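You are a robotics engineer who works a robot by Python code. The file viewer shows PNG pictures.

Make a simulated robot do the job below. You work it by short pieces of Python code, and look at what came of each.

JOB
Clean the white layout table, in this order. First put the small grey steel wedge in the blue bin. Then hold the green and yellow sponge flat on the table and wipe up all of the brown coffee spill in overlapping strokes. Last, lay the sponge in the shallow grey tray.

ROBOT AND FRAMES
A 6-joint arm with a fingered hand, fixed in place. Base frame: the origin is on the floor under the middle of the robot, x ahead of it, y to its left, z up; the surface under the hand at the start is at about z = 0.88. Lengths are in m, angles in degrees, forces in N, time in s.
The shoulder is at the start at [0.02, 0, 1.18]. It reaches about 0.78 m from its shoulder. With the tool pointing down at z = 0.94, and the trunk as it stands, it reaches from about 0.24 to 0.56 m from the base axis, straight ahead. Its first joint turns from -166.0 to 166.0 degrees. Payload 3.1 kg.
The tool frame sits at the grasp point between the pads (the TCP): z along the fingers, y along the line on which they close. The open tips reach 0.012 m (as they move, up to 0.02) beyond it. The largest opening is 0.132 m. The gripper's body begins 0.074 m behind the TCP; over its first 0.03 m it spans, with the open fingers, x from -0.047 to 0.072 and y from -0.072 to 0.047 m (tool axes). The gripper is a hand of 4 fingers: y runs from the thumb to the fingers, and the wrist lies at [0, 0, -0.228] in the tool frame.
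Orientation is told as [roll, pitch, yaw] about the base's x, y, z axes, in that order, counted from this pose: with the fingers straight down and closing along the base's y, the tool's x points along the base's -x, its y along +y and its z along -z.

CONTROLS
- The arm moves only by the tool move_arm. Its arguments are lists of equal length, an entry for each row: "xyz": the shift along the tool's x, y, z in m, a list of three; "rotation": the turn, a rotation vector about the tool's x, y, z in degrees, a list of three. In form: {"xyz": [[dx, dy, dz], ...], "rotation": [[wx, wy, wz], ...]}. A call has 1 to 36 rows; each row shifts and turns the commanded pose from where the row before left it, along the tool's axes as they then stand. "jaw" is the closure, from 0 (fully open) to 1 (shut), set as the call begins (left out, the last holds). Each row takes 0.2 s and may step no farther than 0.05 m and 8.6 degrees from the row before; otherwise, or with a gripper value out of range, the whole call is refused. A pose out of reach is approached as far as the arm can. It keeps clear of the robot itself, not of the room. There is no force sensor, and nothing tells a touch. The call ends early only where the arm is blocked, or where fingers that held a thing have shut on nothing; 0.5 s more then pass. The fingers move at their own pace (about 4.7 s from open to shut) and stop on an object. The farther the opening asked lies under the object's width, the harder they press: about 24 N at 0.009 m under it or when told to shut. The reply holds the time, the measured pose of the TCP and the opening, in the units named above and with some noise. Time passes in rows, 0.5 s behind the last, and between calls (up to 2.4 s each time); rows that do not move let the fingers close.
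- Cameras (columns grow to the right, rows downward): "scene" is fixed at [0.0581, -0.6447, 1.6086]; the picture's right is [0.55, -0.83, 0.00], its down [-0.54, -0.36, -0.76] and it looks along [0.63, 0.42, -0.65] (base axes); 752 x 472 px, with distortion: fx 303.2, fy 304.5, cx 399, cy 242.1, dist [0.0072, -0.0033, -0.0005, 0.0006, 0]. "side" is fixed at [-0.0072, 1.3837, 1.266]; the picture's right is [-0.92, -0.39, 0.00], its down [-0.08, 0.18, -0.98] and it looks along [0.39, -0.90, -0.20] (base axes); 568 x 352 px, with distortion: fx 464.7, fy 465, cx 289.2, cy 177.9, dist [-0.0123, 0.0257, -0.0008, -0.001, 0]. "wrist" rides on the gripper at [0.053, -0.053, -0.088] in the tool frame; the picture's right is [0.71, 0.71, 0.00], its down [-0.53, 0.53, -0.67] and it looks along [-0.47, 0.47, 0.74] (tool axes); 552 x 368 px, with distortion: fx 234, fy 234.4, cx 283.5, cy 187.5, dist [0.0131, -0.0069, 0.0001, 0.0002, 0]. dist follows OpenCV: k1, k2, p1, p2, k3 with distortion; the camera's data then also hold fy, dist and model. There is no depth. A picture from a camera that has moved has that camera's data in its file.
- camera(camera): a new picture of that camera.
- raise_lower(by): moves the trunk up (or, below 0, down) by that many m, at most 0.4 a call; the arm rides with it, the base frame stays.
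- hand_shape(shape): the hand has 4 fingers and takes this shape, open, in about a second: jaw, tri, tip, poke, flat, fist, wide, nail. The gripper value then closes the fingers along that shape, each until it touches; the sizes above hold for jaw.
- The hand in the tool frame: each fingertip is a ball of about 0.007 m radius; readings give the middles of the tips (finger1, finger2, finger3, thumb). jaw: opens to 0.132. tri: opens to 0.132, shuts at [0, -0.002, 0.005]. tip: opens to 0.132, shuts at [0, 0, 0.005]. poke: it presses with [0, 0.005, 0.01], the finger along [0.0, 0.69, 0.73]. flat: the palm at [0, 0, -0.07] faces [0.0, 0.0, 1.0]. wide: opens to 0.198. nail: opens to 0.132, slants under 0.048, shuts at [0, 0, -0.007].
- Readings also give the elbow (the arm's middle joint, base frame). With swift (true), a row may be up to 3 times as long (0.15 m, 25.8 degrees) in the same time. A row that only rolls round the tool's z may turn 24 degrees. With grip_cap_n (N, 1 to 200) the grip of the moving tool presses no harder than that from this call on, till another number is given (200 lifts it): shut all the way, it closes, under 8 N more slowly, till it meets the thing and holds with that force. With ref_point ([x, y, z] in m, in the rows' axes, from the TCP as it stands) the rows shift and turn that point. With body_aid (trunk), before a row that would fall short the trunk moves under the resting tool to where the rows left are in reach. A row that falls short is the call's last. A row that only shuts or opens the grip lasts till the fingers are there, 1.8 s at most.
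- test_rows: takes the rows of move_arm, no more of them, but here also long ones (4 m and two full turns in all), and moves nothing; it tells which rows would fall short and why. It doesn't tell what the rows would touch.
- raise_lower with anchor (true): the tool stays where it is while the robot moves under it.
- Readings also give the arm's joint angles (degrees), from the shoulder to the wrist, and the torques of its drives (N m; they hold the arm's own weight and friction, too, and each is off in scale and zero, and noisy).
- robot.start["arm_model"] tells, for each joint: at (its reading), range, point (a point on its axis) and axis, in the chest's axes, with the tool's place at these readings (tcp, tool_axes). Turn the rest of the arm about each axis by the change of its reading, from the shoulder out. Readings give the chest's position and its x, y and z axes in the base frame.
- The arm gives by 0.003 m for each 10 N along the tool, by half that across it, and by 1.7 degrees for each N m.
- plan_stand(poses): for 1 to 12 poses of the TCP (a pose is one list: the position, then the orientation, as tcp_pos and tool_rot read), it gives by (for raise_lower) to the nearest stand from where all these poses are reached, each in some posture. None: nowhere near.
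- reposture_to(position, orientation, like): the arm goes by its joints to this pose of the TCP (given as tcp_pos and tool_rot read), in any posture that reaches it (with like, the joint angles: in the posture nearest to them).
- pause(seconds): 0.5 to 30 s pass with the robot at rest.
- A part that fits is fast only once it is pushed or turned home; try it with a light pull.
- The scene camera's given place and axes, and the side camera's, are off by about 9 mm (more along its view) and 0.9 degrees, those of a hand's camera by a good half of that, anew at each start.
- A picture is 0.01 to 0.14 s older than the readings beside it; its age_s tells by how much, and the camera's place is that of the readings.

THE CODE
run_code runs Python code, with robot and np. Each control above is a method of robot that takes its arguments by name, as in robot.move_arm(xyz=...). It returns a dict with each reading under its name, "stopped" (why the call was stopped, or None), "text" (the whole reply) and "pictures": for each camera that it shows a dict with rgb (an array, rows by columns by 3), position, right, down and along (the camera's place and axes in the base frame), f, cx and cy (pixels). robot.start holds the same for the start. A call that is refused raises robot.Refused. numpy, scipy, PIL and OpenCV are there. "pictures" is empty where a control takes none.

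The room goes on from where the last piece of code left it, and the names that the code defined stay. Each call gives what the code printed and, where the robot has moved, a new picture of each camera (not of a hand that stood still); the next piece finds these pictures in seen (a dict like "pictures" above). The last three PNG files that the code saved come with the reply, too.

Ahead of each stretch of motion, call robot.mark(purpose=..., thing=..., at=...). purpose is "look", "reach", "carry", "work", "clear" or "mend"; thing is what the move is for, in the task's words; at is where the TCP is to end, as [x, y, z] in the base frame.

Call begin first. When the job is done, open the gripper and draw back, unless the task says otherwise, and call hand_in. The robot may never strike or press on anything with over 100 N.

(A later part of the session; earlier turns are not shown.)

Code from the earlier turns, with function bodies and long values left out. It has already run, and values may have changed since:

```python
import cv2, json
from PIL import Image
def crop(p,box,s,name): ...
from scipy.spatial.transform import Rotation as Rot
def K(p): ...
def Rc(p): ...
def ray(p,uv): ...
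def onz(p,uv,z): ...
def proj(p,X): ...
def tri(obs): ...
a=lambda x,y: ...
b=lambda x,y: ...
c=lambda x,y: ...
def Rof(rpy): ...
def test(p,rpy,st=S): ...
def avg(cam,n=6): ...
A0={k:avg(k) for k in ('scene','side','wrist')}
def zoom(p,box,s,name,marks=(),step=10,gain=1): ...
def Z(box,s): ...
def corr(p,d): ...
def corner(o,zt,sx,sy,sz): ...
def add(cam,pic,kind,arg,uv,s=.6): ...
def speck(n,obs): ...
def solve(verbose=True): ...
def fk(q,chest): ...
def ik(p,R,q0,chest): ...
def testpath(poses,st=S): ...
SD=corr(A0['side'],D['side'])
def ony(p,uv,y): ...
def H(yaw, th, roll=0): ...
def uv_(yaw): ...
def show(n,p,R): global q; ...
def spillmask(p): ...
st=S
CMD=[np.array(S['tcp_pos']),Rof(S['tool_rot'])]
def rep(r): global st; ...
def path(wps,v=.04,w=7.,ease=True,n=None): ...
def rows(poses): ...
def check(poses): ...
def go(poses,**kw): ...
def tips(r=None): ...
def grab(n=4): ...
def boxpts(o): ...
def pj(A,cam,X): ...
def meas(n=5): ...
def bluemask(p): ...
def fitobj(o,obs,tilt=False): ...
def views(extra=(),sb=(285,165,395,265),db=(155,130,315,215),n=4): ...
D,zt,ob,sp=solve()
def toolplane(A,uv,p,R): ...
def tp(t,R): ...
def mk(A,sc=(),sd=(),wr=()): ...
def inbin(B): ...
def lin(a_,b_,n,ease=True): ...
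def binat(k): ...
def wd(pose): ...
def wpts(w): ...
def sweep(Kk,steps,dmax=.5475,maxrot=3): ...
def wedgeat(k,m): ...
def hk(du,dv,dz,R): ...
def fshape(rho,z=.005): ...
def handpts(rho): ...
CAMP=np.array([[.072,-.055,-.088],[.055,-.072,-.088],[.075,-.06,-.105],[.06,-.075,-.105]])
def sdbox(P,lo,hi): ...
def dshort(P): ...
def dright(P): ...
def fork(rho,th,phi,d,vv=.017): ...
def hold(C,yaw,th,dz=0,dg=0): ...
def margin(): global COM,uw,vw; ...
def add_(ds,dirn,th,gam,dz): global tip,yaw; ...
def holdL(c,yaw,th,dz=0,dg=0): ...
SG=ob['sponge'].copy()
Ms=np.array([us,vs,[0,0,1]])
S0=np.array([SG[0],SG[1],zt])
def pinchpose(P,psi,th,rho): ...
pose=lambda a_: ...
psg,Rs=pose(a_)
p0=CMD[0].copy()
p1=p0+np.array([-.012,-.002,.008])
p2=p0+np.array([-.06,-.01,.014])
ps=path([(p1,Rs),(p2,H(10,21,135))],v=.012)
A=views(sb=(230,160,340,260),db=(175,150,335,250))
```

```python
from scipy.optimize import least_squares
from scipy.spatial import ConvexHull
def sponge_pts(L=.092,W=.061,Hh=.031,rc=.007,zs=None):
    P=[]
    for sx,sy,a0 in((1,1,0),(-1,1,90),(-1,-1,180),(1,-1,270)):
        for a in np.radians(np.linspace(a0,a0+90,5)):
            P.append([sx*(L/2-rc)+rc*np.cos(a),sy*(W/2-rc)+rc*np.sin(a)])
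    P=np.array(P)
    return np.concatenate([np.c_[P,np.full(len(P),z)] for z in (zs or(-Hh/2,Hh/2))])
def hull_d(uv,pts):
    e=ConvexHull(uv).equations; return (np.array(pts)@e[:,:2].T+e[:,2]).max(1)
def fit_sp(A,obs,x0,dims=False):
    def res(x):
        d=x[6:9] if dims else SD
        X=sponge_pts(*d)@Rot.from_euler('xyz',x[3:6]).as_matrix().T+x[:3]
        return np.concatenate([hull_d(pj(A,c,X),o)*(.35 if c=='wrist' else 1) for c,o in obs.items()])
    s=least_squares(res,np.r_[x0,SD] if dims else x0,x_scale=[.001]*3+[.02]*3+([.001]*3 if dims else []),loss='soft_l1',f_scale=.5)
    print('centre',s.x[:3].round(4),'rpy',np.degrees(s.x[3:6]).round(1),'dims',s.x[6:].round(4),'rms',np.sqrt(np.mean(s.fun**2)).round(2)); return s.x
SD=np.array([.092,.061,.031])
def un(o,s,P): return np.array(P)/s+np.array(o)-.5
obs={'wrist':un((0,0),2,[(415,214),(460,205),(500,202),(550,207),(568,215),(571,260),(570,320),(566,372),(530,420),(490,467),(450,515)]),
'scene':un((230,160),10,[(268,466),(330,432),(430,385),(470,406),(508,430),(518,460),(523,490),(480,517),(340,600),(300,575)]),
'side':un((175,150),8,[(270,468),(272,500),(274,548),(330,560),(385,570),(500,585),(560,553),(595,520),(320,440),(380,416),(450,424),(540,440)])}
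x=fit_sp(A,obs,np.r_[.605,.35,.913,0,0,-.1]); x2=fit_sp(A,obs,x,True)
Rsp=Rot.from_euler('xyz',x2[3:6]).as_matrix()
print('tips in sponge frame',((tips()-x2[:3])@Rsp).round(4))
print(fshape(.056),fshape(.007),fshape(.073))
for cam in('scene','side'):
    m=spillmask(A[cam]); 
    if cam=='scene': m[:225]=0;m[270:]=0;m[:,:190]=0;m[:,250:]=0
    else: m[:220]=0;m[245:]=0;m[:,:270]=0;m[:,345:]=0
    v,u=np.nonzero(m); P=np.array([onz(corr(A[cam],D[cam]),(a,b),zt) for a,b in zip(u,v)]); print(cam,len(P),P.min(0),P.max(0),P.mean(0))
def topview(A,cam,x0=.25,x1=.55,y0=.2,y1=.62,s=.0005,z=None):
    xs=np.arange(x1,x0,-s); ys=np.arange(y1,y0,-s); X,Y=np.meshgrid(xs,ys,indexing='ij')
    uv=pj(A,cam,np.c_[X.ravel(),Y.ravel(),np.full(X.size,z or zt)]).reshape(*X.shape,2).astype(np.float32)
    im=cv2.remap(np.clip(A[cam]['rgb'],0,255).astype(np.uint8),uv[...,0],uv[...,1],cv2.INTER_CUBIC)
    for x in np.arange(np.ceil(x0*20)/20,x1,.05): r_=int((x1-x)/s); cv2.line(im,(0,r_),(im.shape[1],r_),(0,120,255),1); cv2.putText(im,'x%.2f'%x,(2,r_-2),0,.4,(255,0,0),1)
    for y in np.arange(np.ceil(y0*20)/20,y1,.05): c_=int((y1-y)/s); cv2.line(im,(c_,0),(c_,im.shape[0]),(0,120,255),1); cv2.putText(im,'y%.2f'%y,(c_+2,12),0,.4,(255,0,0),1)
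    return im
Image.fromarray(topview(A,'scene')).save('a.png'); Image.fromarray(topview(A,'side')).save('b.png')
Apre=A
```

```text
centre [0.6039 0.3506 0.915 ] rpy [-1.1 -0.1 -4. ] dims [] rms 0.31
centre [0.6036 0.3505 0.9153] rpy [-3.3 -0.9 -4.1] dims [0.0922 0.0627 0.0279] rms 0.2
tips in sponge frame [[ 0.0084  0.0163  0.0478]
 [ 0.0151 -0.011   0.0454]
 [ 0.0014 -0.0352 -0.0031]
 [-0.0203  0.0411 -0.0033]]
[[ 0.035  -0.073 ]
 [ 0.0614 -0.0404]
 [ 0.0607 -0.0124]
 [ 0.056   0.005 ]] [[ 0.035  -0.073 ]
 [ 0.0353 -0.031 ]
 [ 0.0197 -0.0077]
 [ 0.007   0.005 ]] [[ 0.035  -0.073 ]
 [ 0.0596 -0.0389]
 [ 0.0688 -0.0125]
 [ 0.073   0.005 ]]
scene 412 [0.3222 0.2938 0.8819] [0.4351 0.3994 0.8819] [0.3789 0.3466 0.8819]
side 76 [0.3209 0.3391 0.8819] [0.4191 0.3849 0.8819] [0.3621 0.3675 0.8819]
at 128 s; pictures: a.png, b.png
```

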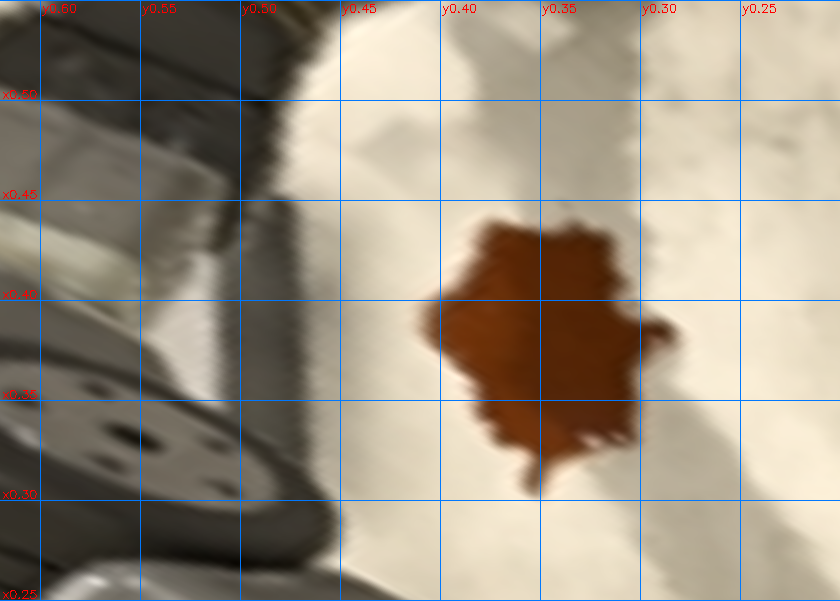

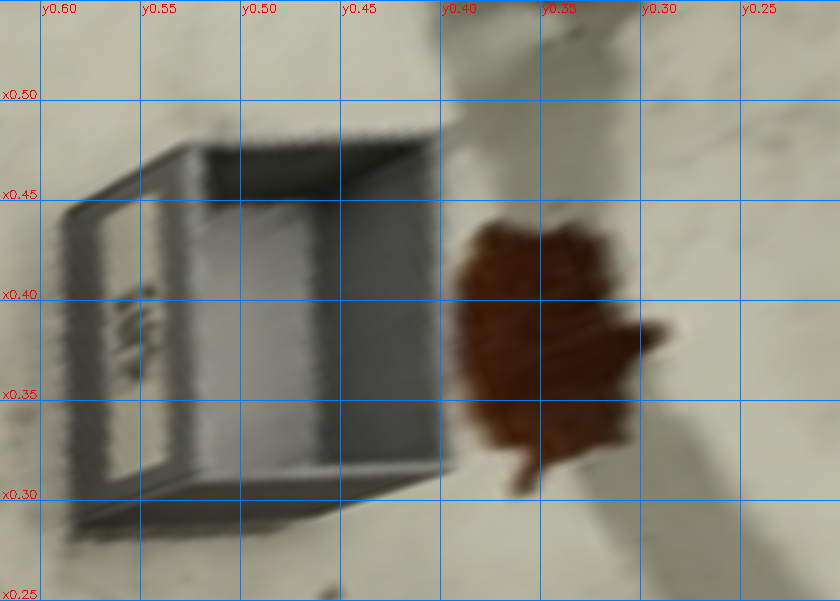

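```python
Rn=Rof(st['tool_rot']); c_t=Rn.T@(x[:3]-np.array(st['tcp_pos'])); print(c_t)
print([(j['range']) for j in robot.start['arm_model']['joints']] if 'joints' in robot.start['arm_model'] else robot.start['arm_model'])
def at_sp(cxy,psi,z,th=21):
    R=H(psi,th,135); p=np.r_[cxy,0]-R@c_t; p[2]=z; return p,R
for psi,cxy in((-26,(.488,.275)),):
    ch=np.array(st['chest position']); q=np.array(st['joint angles'])
    wps=[at_sp((.56,.325),-8,.9495),at_sp((.50,.283),-24,.947),at_sp(cxy,psi,.9335)]
    ps=path(wps,v=.02,w=5)
    for i,(p,R) in enumerate(ps): show(i,p.round(4),R)
    print(check(ps))
```

```text
[-0.0256 -0.0224  0.0118]
{'at': [-62.46, 26.79, 0.0, 72.06, 0.02, 81.12, -27.52], 'range': [[-164.0, 164.0], [-84.0, 118.0], [0.0, 0.0], [2.0, 147.0], [-164.0, 164.0], [-115.0, 115.0], [-172.0, 172.0]], 'point': [[0.0194, -0.0018, -0.1504], [0.0193, -0.002, 0.0007], [0.0364, 0.0308, 0.0743], [0.0902, 0.1339, 0.2311], [0.1321, 0.2143, 0.2511], [0.2161, 0.3754, 0.2232], [0.2162, 0.3755, 0.1532]], 'axis': [[0.0006, 0.0017, -1.0], [-0.8867, 0.4624, 0.0003], [0.0, 0.0, 0.0], [-0.8867, 0.4624, 0.0003], [0.4569, 0.8764, -0.152], [-0.8867, 0.4624, 0.0005], [0.0006, 0.0024, -1.0]], 'slides': [False, False, False, False, False, False, False], 'tcp': [0.2163, 0.3759, -0.0047], 'tool_axes': [[-1.0, 0.0004, -0.0006], [0.0004, 1.0, 0.0024], [0.0006, 0.0024, -1.0]]}
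0 [0.5996 0.3507 0.9489] d 0.490 [ -41.   54.    0.   68. -102.   32.  162.] 0.0
1 [0.5896 0.3449 0.9493] d 0.489 [-43.  54.   0.  68. -97.  37. 161.] 0.0
2 [0.5787 0.3381 0.9494] d 0.488 [-45.  54.   0.  69. -94.  43. 160.] 0.0
3 [0.5668 0.3305 0.9495] d 0.487 [-47.  54.   0.  69. -90.  48. 160.] 0.0
4 [0.5538 0.3219 0.9495] d 0.485 [-48.  53.   0.  70. -88.  53. 161.] 0.0
5 [0.5385 0.311  0.9492] d 0.480 [-49.  52.   0.  72. -86.  57. 163.] 0.0
6 [0.5224 0.2993 0.9486] d 0.474 [-51.  51.   0.  75. -84.  61. 165.] 0.0
7 [0.5075 0.2885 0.9476] d 0.470 [-52.  50.   0.  76. -81.  65. 166.] 0.0
8 [0.4953 0.28   0.9415] d 0.466 [-53.  50.   0.  78. -80.  68. 169.] 0.0
9 [0.4901 0.2765 0.9335] d 0.463 [-53.  51.   0.  79. -80.  69. 170.] 0.0
every row is in reach
at 128 s; pictures: scene, wrist, side
```

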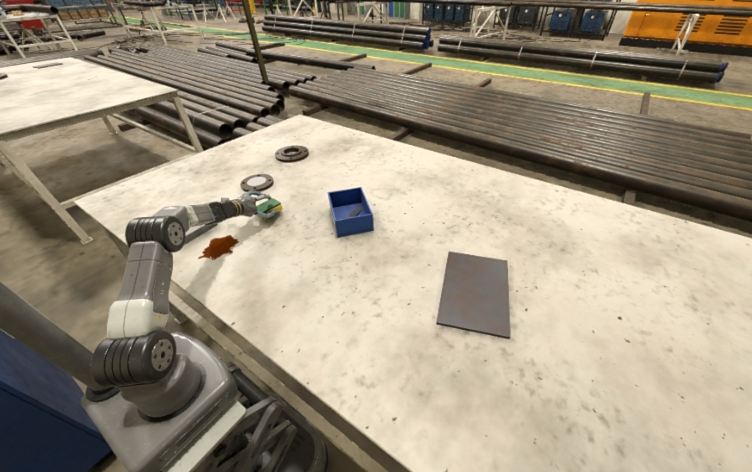

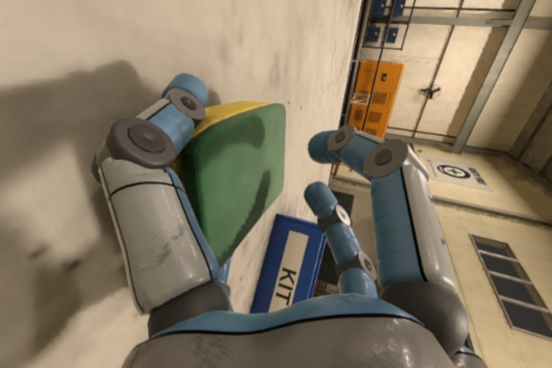

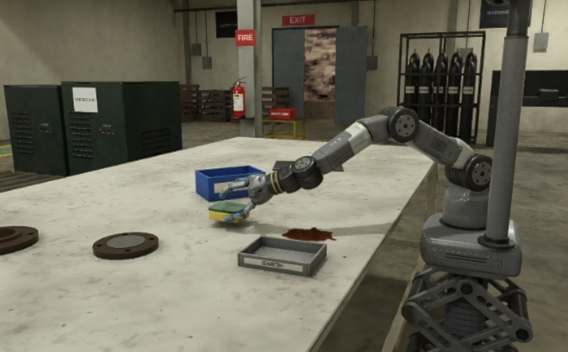

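```python
ch=np.array(st['chest position']); q=np.array(st['joint angles'])
wps=[at_sp((.56,.322),-10,.9495),at_sp((.505,.278),-29,.947),at_sp((.494,.271),-31,.934,21.5)]
ps=path(wps,v=.02,w=5)
for i,(p,R) in enumerate(ps): show(i,p.round(4),R)
c=check(ps); print(c)
if c.startswith('every') and q[-1]<168.5:
    robot.mark(purpose='carry',thing='sponge',at=ps[-1][0].tolist())
    r=go(ps)
    A=views(sb=(205,195,305,285),db=(215,165,355,255))
    print(tips())
```

```text
0 [0.5998 0.3506 0.9489] d 0.490 [ -41.   54.    0.   68. -102.   32.  162.] 0.0
1 [0.5903 0.3445 0.9493] d 0.490 [-43.  54.   0.  68. -97.  38. 160.] 0.0
2 [0.58   0.3374 0.9494] d 0.490 [-45.  54.   0.  68. -93.  43. 160.] 0.0
3 [0.5689 0.3294 0.9495] d 0.490 [-47.  54.   0.  67. -89.  49. 159.] 0.0
4 [0.557  0.3206 0.9495] d 0.491 [-48.  54.   0.  67. -86.  54. 160.] 0.0
5 [0.5432 0.3092 0.9493] d 0.489 [-49.  54.   0.  68. -83.  59. 161.] 0.0
6 [0.5285 0.2966 0.9487] d 0.487 [-50.  54.   0.  69. -81.  64. 162.] 0.0
7 [0.5143 0.2848 0.9477] d 0.486 [-51.  54.   0.  69. -78.  69. 163.] 0.0
8 [0.5019 0.2758 0.9427] d 0.485 [-52.  54.   0.  70. -76.  72. 165.] 0.0
9 [0.4964 0.2722 0.934 ] d 0.482 [-52.  54.   0.  71. -76.  73. 167.] 0.0
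every row is in reach
t 131.2 stop None tcp [0.4967, 0.2717, 0.9355] err [ 0.0003 -0.0005  0.0015] [ 0.1  0.2 -0.2] gap 0.0365 
  q [-52.2, 53.3, 0.0, 71.9, -75.5, 72.6, 166.9] tq [0.66, -15.29, 1.06, -3.58, -0.96, 0.31, 0.02] chest [0.0011, 0.0014, 1.0109] 
  tips [[0.0052, 0.0001, 0.0089], [0.0007, 0.0047, 0.009], [-0.0335, 0.0004, 0.0049], [-0.0001, -0.035, 0.004]]
[[0.5068 0.2698 0.9357]
 [0.5036 0.2642 0.9357]
 [0.4808 0.2533 0.9119]
 [0.5048 0.2957 0.911 ]]
at 131 s; pictures: scene, wrist, side, a.png, b.png, c.png
```

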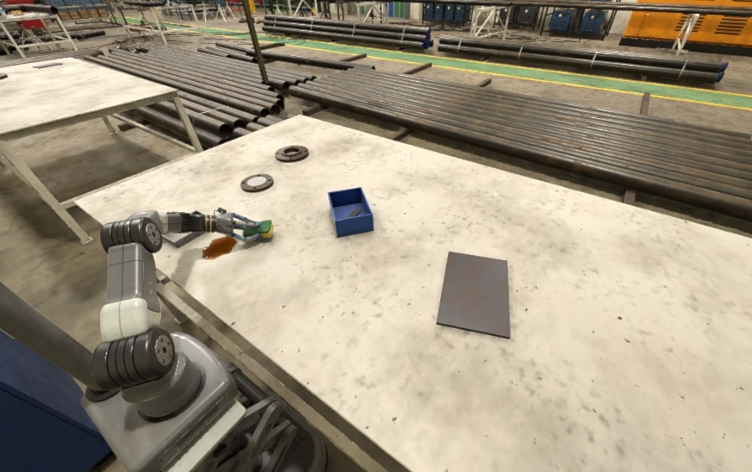

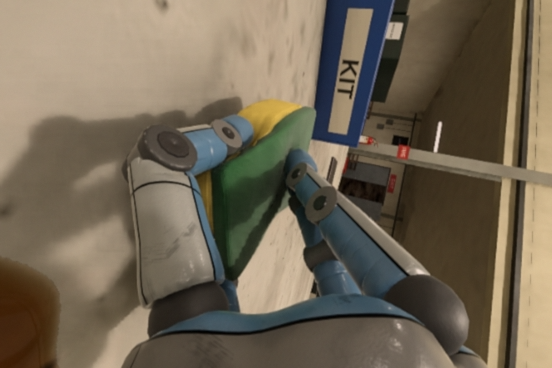

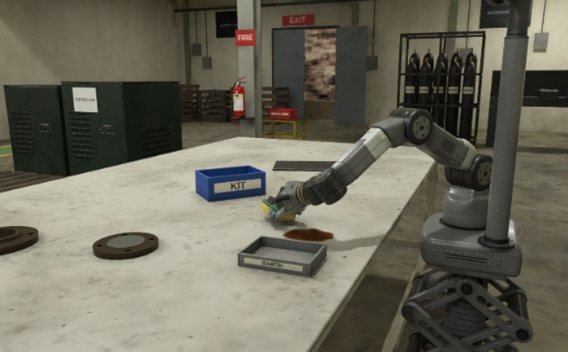

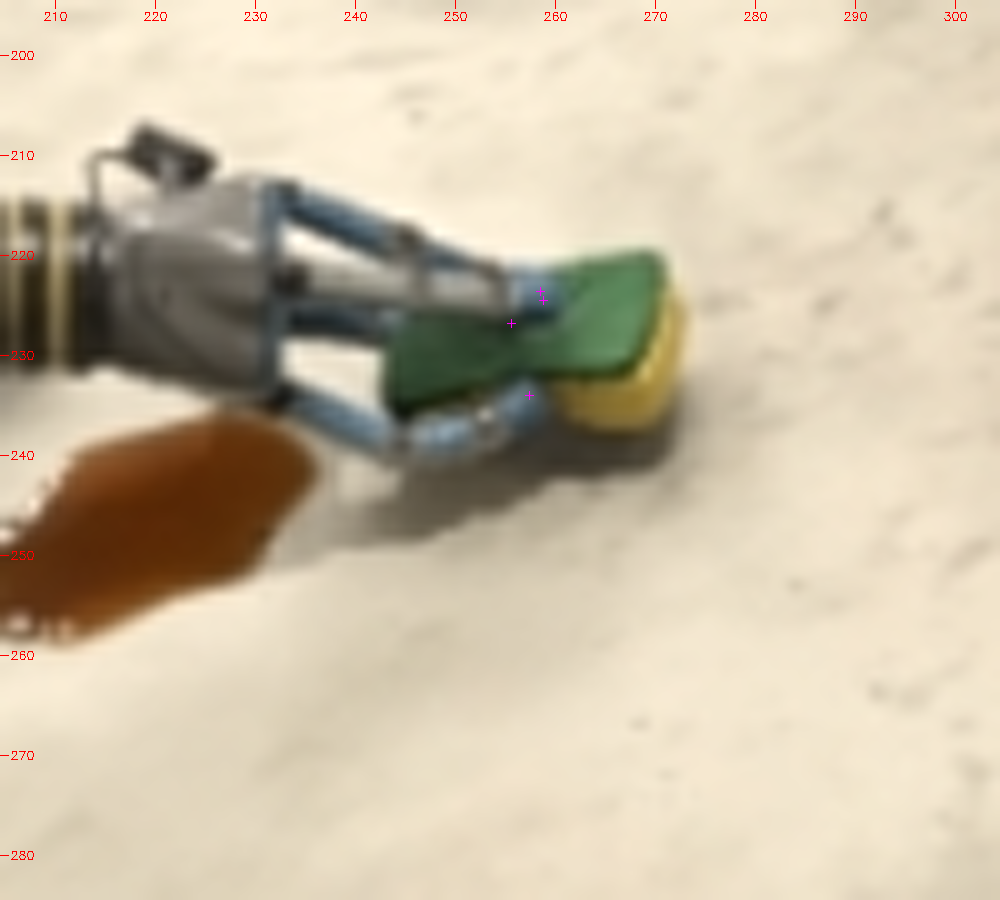

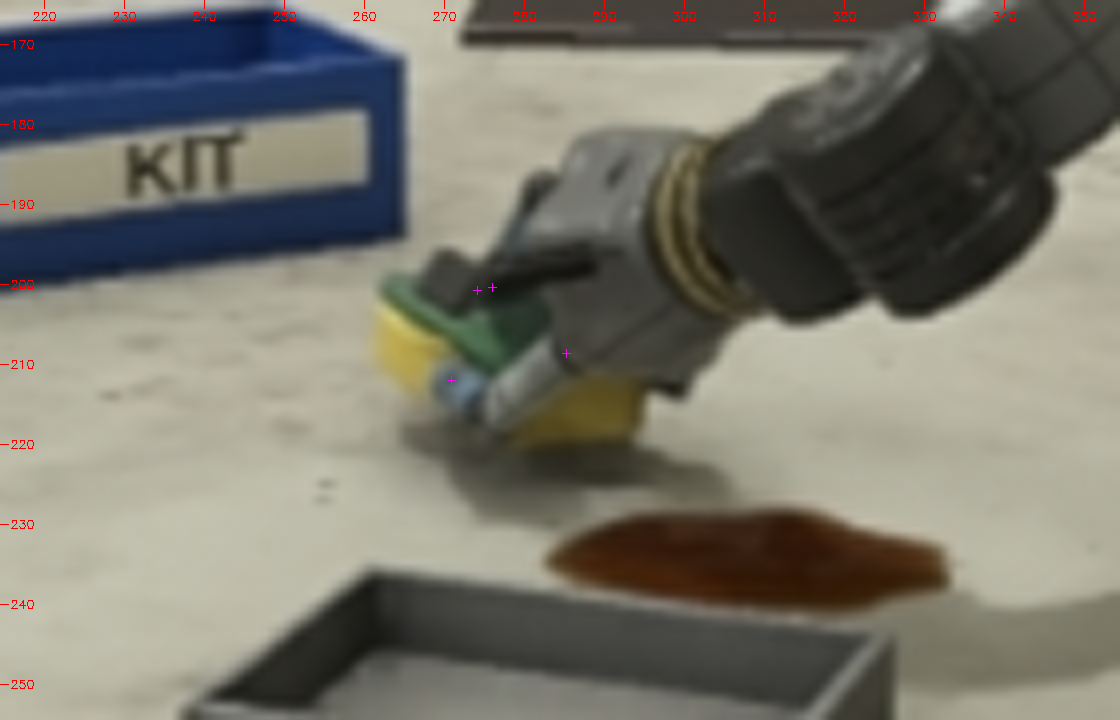

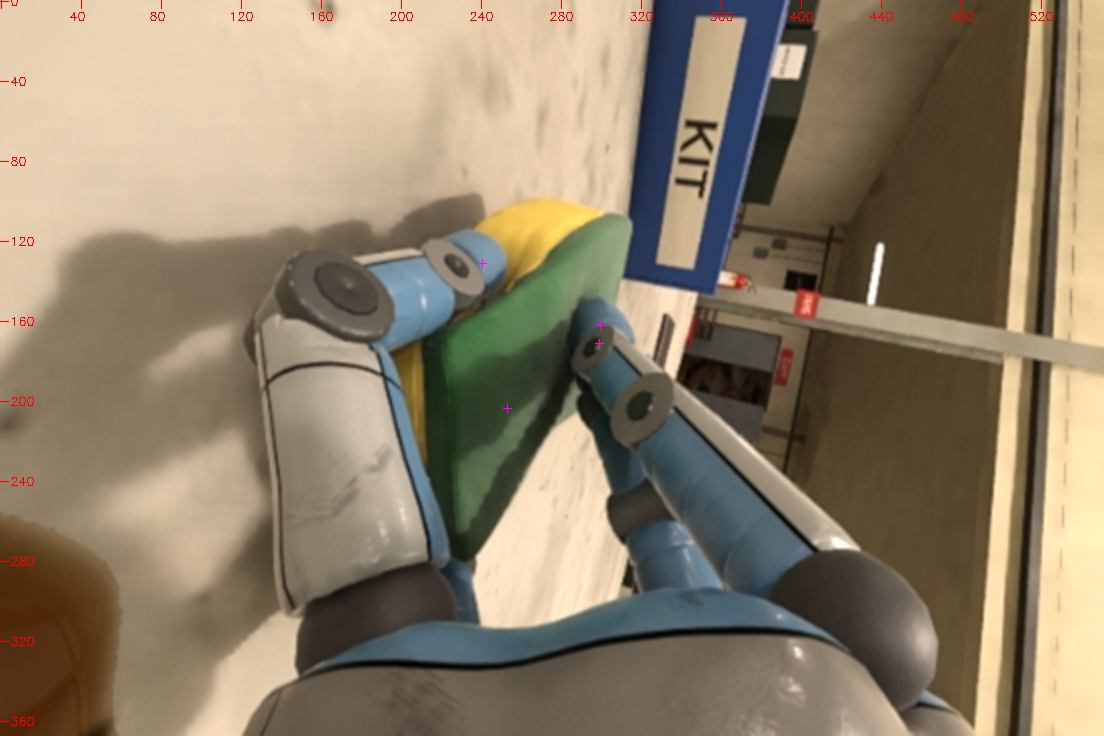

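```python
ims=[topview(a,'scene',.27,.57,.2,.45) for a in(A0,Apre,A)]
Image.fromarray(np.concatenate(ims,1)).save('a.png')
ims=[topview(a,'side',.27,.57,.2,.45) for a in(A0,Apre,A)]
Image.fromarray(np.concatenate(ims,1)).save('b.png')
print(st['text'])
```

```text
clock: 131.2
tcp_pos: [0.4967, 0.2717, 0.9355]
tool_rot: [60.6, 41.1, -141.5]
finger_gap: 0.0365
shape: jaw
fingertips: [[0.0052, 0.0001, 0.0089], [0.0007, 0.0047, 0.009], [-0.0335, 0.0004, 0.0049], [-0.0001, -0.035, 0.004]]
joint angles: [-52.2, 53.3, 0.0, 71.9, -75.5, 72.6, 166.9]
joint torques: [0.66, -15.29, 1.06, -3.58, -0.96, 0.31, 0.02]
elbow: [0.1678, 0.1914, 1.151]
joints allow a turn about the tool's z of: [0.0, -340.0]
trunk travel left (down, up): [-0.135, 0.251]
chest position: [0.0011, 0.0014, 1.0109]
chest axes: [[1.0, 0.0, -0.0011], [0.0, 1.0, -0.0018], [0.0011, 0.0018, 1.0]]
at 131 s; pictures: a.png, b.png
```

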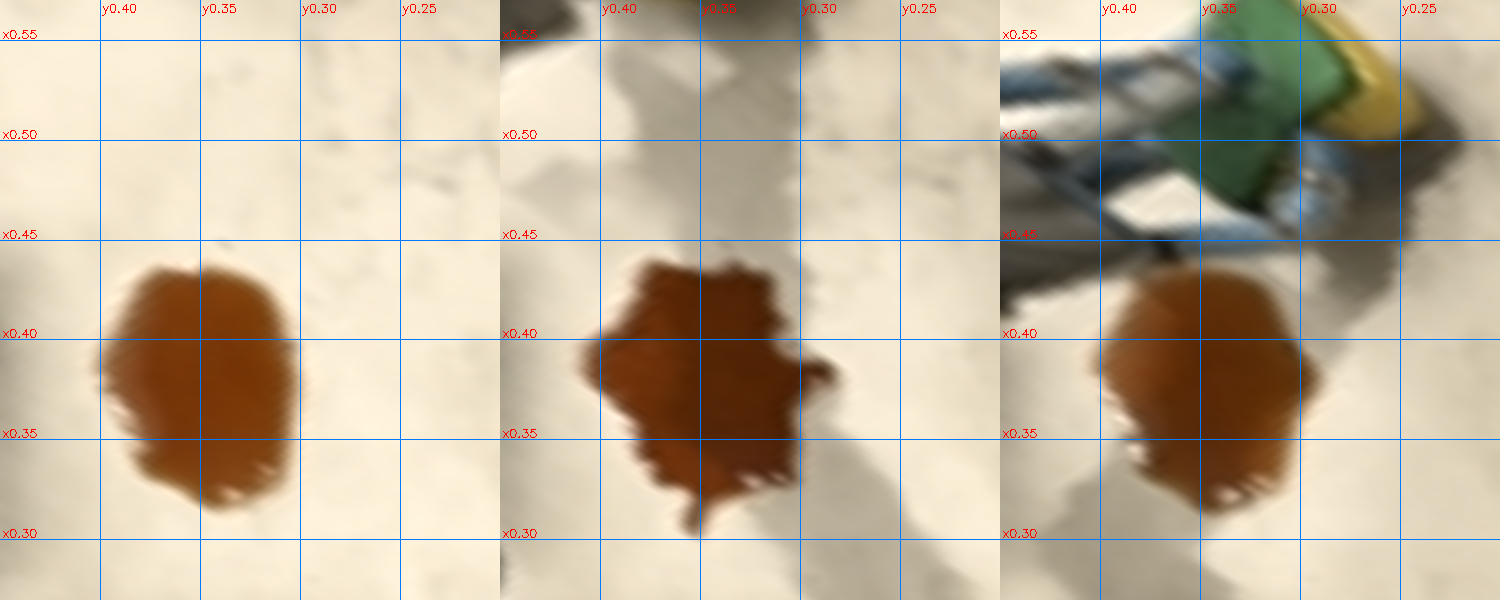

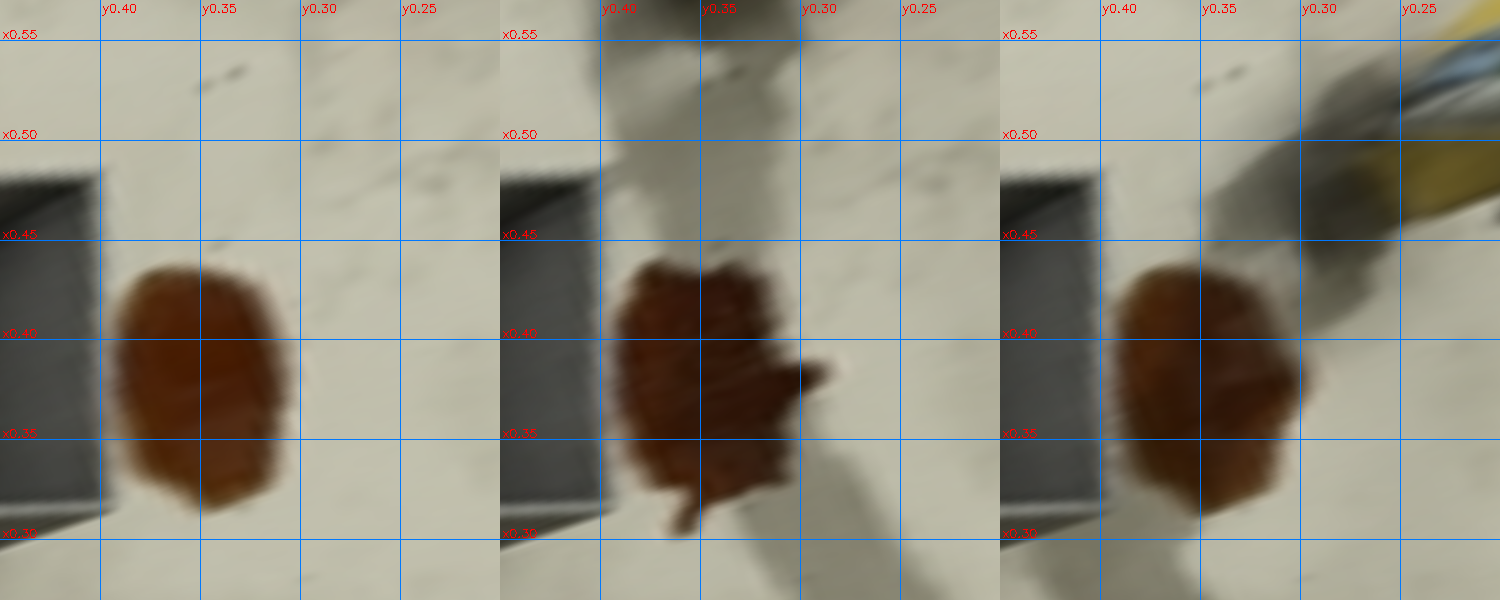

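```python
obs={'wrist':un((0,0),2,[(510,206),(540,198),(580,204),(625,217),(630,250),(626,275),(476,552),(500,510),(530,468)]),
'scene':un((205,195),10,[(384,395),(386,350),(400,316),(600,255),(655,253),(684,310),(675,370),(655,420),(610,430)]),
'side':un((215,165),8,[(385,278),(376,320),(376,355),(400,382),(520,447),(580,443),(638,435),(645,400)])}
x=fit_sp(A,obs,np.r_[.495,.27,.913,0,-.2,-.7]); x2=fit_sp(A,obs,x,True)
def spw(x,d=None): return sponge_pts(*(SD if d is None else d))@Rot.from_euler('xyz',x[3:6]).as_matrix().T+x[:3]
Rsp=Rot.from_euler('xyz',x[3:6]).as_matrix()
print('tips in sponge frame',((tips()-x[:3])@Rsp).round(4)); print('low',spw(x)[:,2].min()-zt)
A=views(spw(x),sb=(225,205,285,255),db=(250,185,310,235))
M=spw(x)
zoom(A['scene'],(225,205,285,255),18,'a.png',pj(A,'scene',M)); zoom(A['side'],(250,185,310,235),18,'b.png',pj(A,'side',M),gain=1.3); zoom(A['wrist'],(160,80,360,300),4,'c.png',pj(A,'wrist',M),step=40,gain=1.2)
```

```text
centre [0.4959 0.268  0.9131] rpy [  5.   -3.8 -40.3] dims [] rms 0.38
centre [0.4956 0.2681 0.9134] rpy [  3.8  -4.7 -42.6] dims [0.093  0.0643 0.0289] rms 0.35
tips in sponge frame [[ 0.0087  0.0103  0.0212]
 [ 0.0098  0.004   0.0217]
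 [-0.0021 -0.021   0.0008]
 [-0.0112  0.0267 -0.0037]]
low 0.010359941826687091
at 131 s; pictures: a.png, b.png, c.png
```

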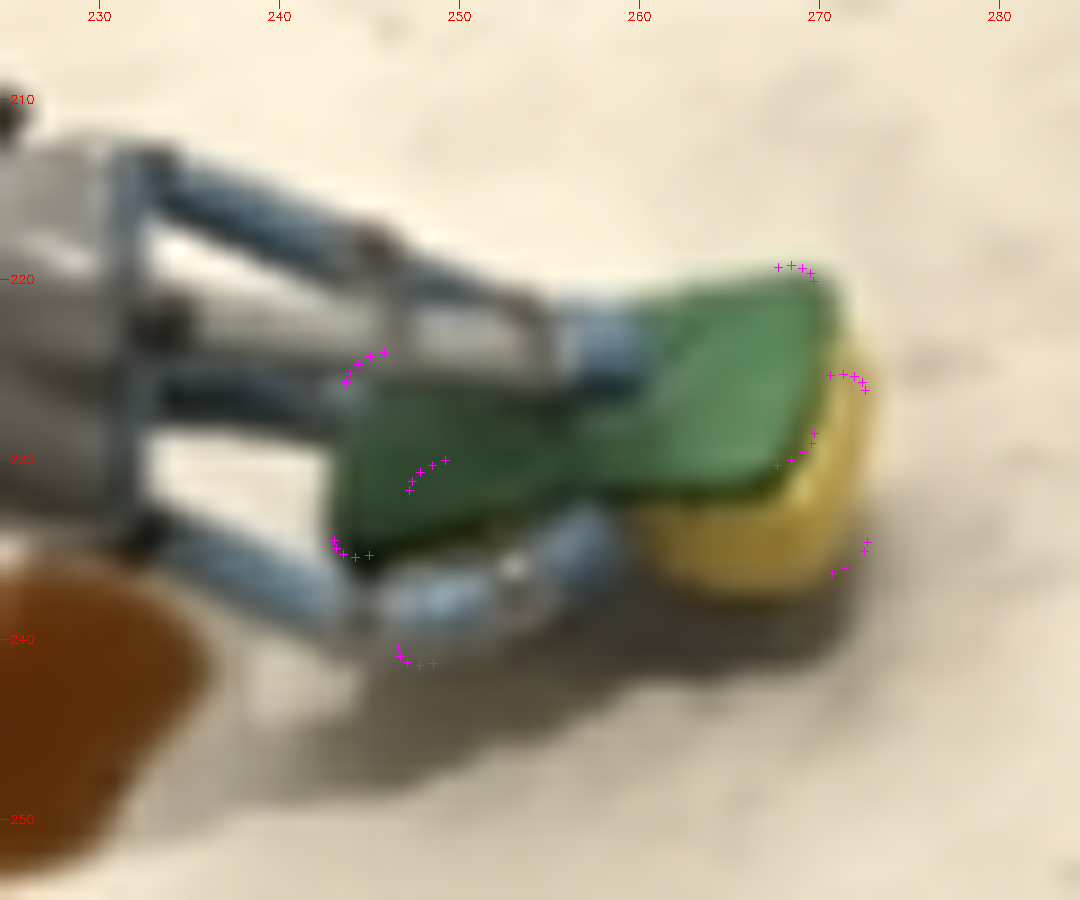

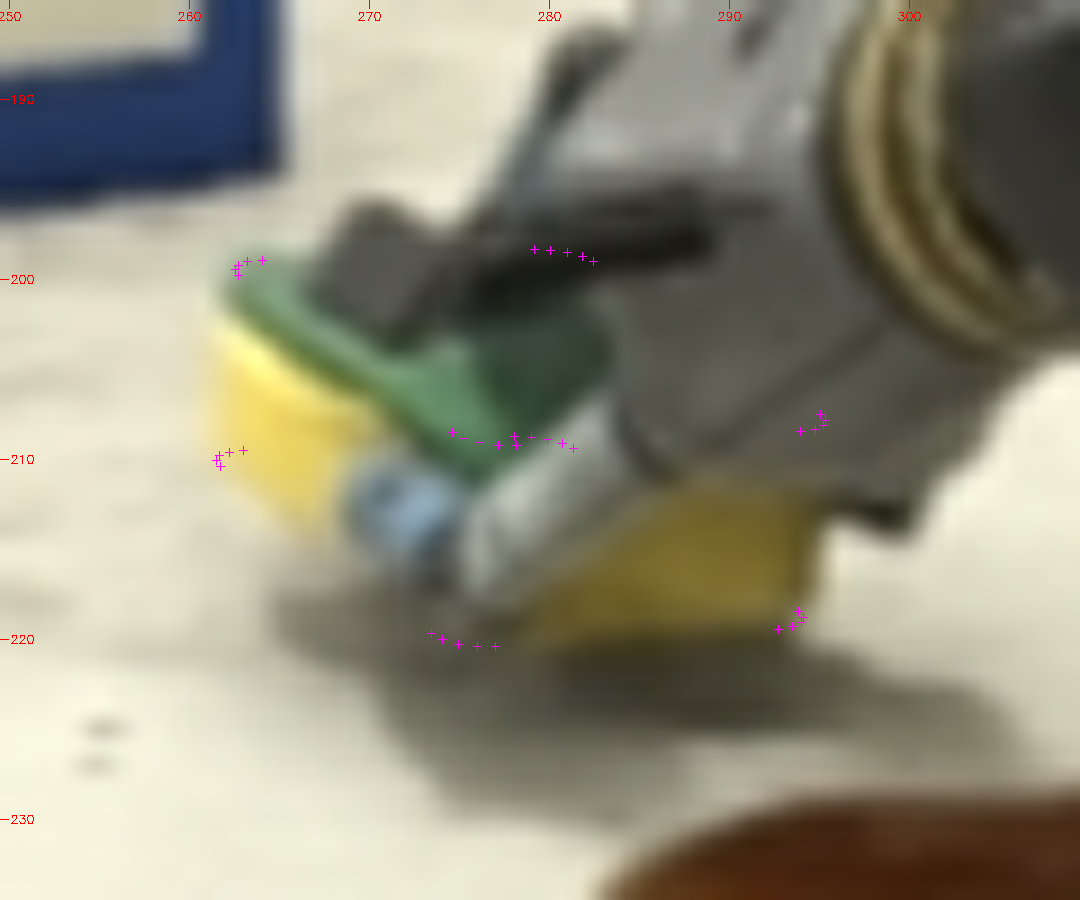

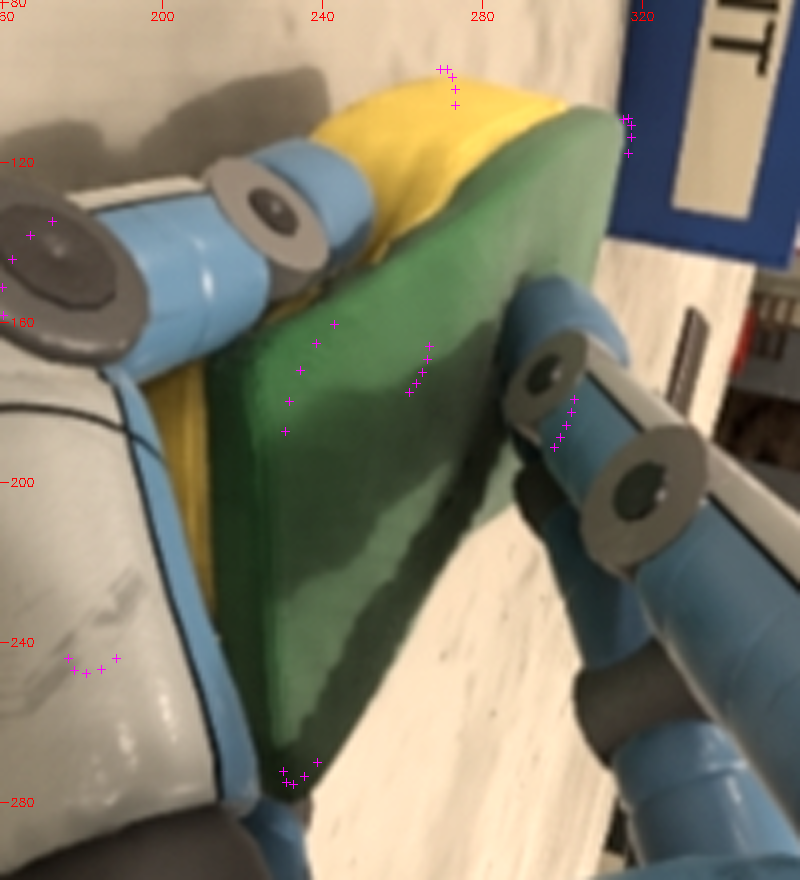

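```python
Rn=Rof(st['tool_rot']); c_t=Rn.T@(x[:3]-np.array(st['tcp_pos'])); Rsp_t=Rn.T@Rot.from_euler('xyz',(x[3:6]+x2[3:6])/2).as_matrix(); print(c_t)
def sp_pose(c,psi,th=25.5,roll=132):
    R=H(psi,th,roll); return np.array(c,float)-R@c_t,R
for th,roll in((25.5,132),(25,131),(26,132)):
    R=H(5,th,roll); print(th,roll,Rot.from_matrix(R@Rsp_t).as_euler('xyz',degrees=True).round(1))
p,R=sp_pose((.38,.39,zt+.0155),5)
F=handpts(.035); rad=np.r_[np.linspace(.012,.010,15),np.linspace(.010,.008,15),np.linspace(.008,.007,15)]
for f in F[2:]:
    W_=p+f@R.T; print('clear',(W_[:,2]-rad-zt).min().round(4),'ymax',(W_[:,1]+rad).max().round(3))
print('cam',(p+CAMP@R.T)[:,2].min()-zt)
for dz in(-.09,-.12):
    ch=np.array(st['chest position'])+[0,0,dz]; q=np.array(st['joint angles']); print('trunk',dz)
    show('now',CMD[0].round(3),CMD[1])
    for c,psi,h in(((.49,.28),-12,.005),((.485,.30),3,0),((.39,.30),3,0),((.30,.30),3,0),((.30,.33),3,0),((.46,.33),3,0),((.30,.39),3,0),((.46,.39),3,0),((.44,.41),8,.05),((.368,.526),14,.05),((.368,.526),14,.004)):
        p,R=sp_pose((*c,zt+.0125+h),psi); show(str(c),p.round(3),R)
```

```text
[-0.0169 -0.0118  0.0094]
25.5 132 [ 1.  -1.  -3.9]
25 131 [ 0.2 -1.6 -3.4]
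26 132 [ 0.9 -0.5 -3.9]
clear 0.0064 ymax 0.375
clear 0.0034 ymax 0.437
cam 0.060531609488811644
trunk -0.09
now [0.496 0.272 0.934] d 0.491 [-52.  46.   0.  67. -72.  76. 154.] 0.0
(0.49, 0.28) [0.491 0.285 0.922] d 0.436 [-51.  33.   0.  89. -80.  55. 154.] 0.0
(0.485, 0.3) [0.485 0.305 0.917] d 0.404 [-49.  27.   0.  99. -93.  40. 160.] 0.0
(0.39, 0.3) [0.39  0.305 0.917] d 0.350 [-61.  18.   0. 115. -91.  50. 167.] 0.0
(0.3, 0.3) [0.3   0.305 0.917] d 0.318 [-76.  12.   0. 123. -82.  60. 171.] 0.0
(0.3, 0.33) [0.3   0.335 0.917] d 0.346 [-77.  17.   0. 116. -80.  62. 169.] 0.0
(0.46, 0.33) [0.46  0.335 0.917] d 0.411 [-54.  29.   0.  97. -89.  45. 158.] 0.0
(0.3, 0.39) [0.3   0.395 0.917] d 0.403 [-79.  27.   0. 100. -76.  64. 163.] 0.0
(0.46, 0.39) [0.46  0.395 0.917] d 0.460 [-59.  39.   0.  80. -80.  49. 149.] 0.0
(0.44, 0.41) [0.439 0.415 0.967] d 0.465 [-61.  33.   0.  78. -74.  48. 139.] 0.0
(0.368, 0.526) [0.367 0.531 0.967] d 0.524 [-73.  50.   0.  49. -65.  58. 127.] 0.0
(0.368, 0.526) [0.367 0.531 0.921] d 0.513 [-73.  51.   0.  56. -70.  55. 136.] 0.0
trunk -0.12
now [0.496 0.272 0.934] d 0.498 [-52.  44.   0.  64. -71.  78. 149.] 0.0
(0.49, 0.28) [0.491 0.285 0.922] d 0.444 [-51.  31.   0.  86. -76.  56. 148.] 0.0
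(0.485, 0.3) [0.485 0.305 0.917] d 0.412 [-49.  25.   0.  97. -87.  40. 151.] 0.0
(0.39, 0.3) [0.39  0.305 0.917] d 0.360 [-61.  14.   0. 112. -86.  50. 160.] 0.0
(0.3, 0.3) [0.3   0.305 0.917] d 0.328 [-76.   8.   0. 121. -79.  61. 164.] 0.0
(0.3, 0.33) [0.3   0.335 0.917] d 0.356 [-77.  14.   0. 113. -77.  63. 162.] 0.0
(0.46, 0.33) [0.46  0.335 0.917] d 0.419 [-54.  26.   0.  95. -83.  45. 151.] 0.0
(0.3, 0.39) [0.3   0.395 0.917] d 0.411 [-79.  25.   0.  97. -74.  66. 157.] 0.0
(0.46, 0.39) [0.46  0.395 0.917] d 0.467 [-59.  36.   0.  77. -76.  50. 143.] 0.0
(0.44, 0.41) [0.439 0.415 0.967] d 0.476 [-61.  32.   0.  74. -70.  50. 132.] 0.0
(0.368, 0.526) [0.367 0.531 0.967] d 0.533 [-73.  50.   0.  42. -62.  61. 120.] 0.0
(0.368, 0.526) [0.367 0.531 0.921] d 0.520 [-73.  50.   0.  52. -67.  57. 130.] 0.0
at 131 s; pictures: none, as the robot has not moved
```

```python
TH,RO=26.5,133
pe=sp_pose((.487,.299,zt+.0155-.002),0,TH,RO)
robot.mark(purpose='carry',thing='sponge',at=pe[0].tolist())
r=robot.raise_lower(by=-.115,anchor=True); rep(r); print(r['text'][:300])
e=np.array(r['tcp_pos'])-CMD[0]; print(e)
```

```text
t 133.6 stop None tcp [0.4971, 0.2705, 0.9358] err [ 0.0007 -0.0017  0.0018] [ 0.1  0.2 -0.2] gap 0.0362 
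  q [-52.2, 43.4, 0.0, 64.5, -71.0, 77.5, 149.8] tq [0.4, -14.19, 1.07, -3.54, -1.18, -0.04, 0.05] chest [0.0012, 0.0017, 0.8965] 
  tips [[0.0052, 0.0001, 0.0089], [0.0007, 0.0047, 0.009], [-0.0335, 0.0004, 0.0049], [-0.0001, -0.035, 0.004]]
clock: 133.6
tcp_pos: [0.4971, 0.2705, 0.9358]
tool_rot: [60.6, 41.1, -141.5]
finger_gap: 0.0362
shape: jaw
fingertips: [[0.0052, 0.0001, 0.0089], [0.0007, 0.0047, 0.009], [-0.0335, 0.0004, 0.0049], [-0.0001, -0.035, 0.004]]
joint angles: [-52.2, 43.4, 0.0, 64.5, -71.0, 77.5, 149.8]
joint torques: [
[ 0.0007 -0.0017  0.0018]
at 134 s; pictures: scene, wrist, side
```

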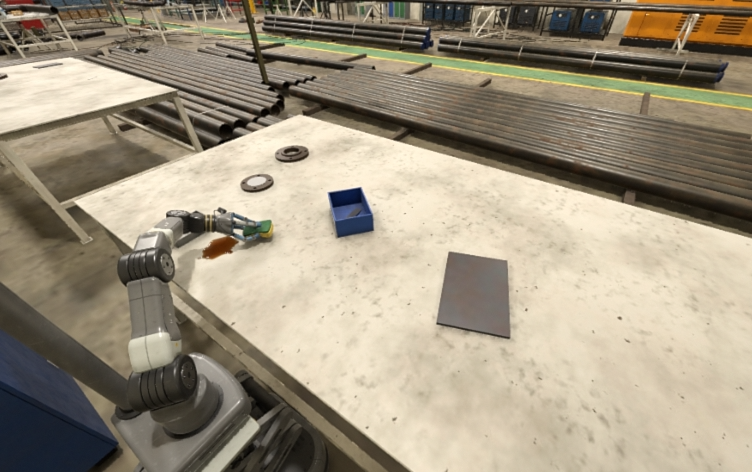

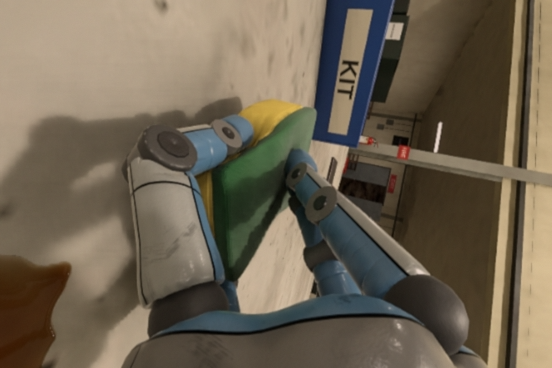

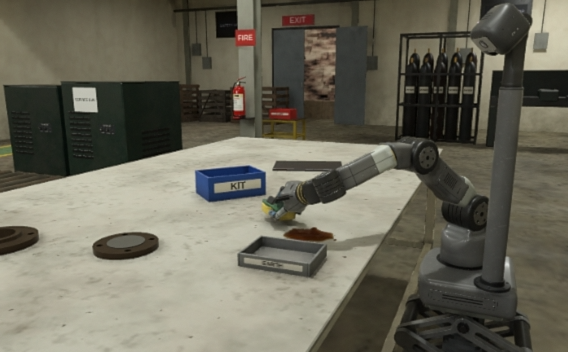

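```python
pe=sp_pose((.487,.299,zt+.0155-.003),0,TH,RO)
ps=path([sp_pose((.489,.294,zt+.0155+.005),-5,TH,RO),pe],v=.008,w=6)
c=check(ps); print(len(ps),c)
if c.startswith('every'):
    r=go(ps)
    def spnow():
        R=Rof(st['tool_rot']); c=np.array(st['tcp_pos'])+R@c_t; return np.r_[c,Rot.from_matrix(R@Rsp_t).as_euler('xyz')]
    def look(n=4):
        A=grab(n); xs=spnow(); M=spw(xs)[[2,7,12,17,22,27,32,37]]
        u,v=pj(A,'scene',xs[None,:3])[0].astype(int); zoom(A['scene'],(u-60,v-40,u+50,v+45),11,'a.png',pj(A,'scene',M))
        u,v=pj(A,'side',xs[None,:3])[0].astype(int); zoom(A['side'],(u-50,v-30,u+60,v+35),13,'b.png',pj(A,'side',M),gain=1.2)
        zoom(A['wrist'],(0,0,400,368),3,'c.png',pj(A,'wrist',M),step=40,gain=1.2)
        print('sponge',xs[:3].round(4),np.degrees(xs[3:]).round(1),'tips z',(tips()[:,2]-zt).round(4)); return A
    A=look()
```

```text
7 every row is in reach
t 135.3 stop None tcp [0.4876, 0.3014, 0.9169] err [ 0.     -0.0019  0.0002] [0.1 0.1 0.1] gap 0.0362 
  q [-48.7, 25.7, 0.0, 94.8, -82.8, 42.6, 150.4] tq [0.88, -12.27, 1.12, -3.64, -0.66, -0.05, 0.04] chest [0.0011, 0.0014, 0.8966] 
  tips [[0.0052, 0.0001, 0.0089], [0.0011, 0.0045, 0.0104], [-0.0335, 0.0004, 0.0049], [-0.0001, -0.035, 0.004]]
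sponge [0.487  0.2971 0.8946] [ 1.8  0.2 -9.3] tips z [0.0342 0.0339 0.0125 0.0103]
at 135 s; pictures: scene, wrist, side, a.png, b.png, c.png
```

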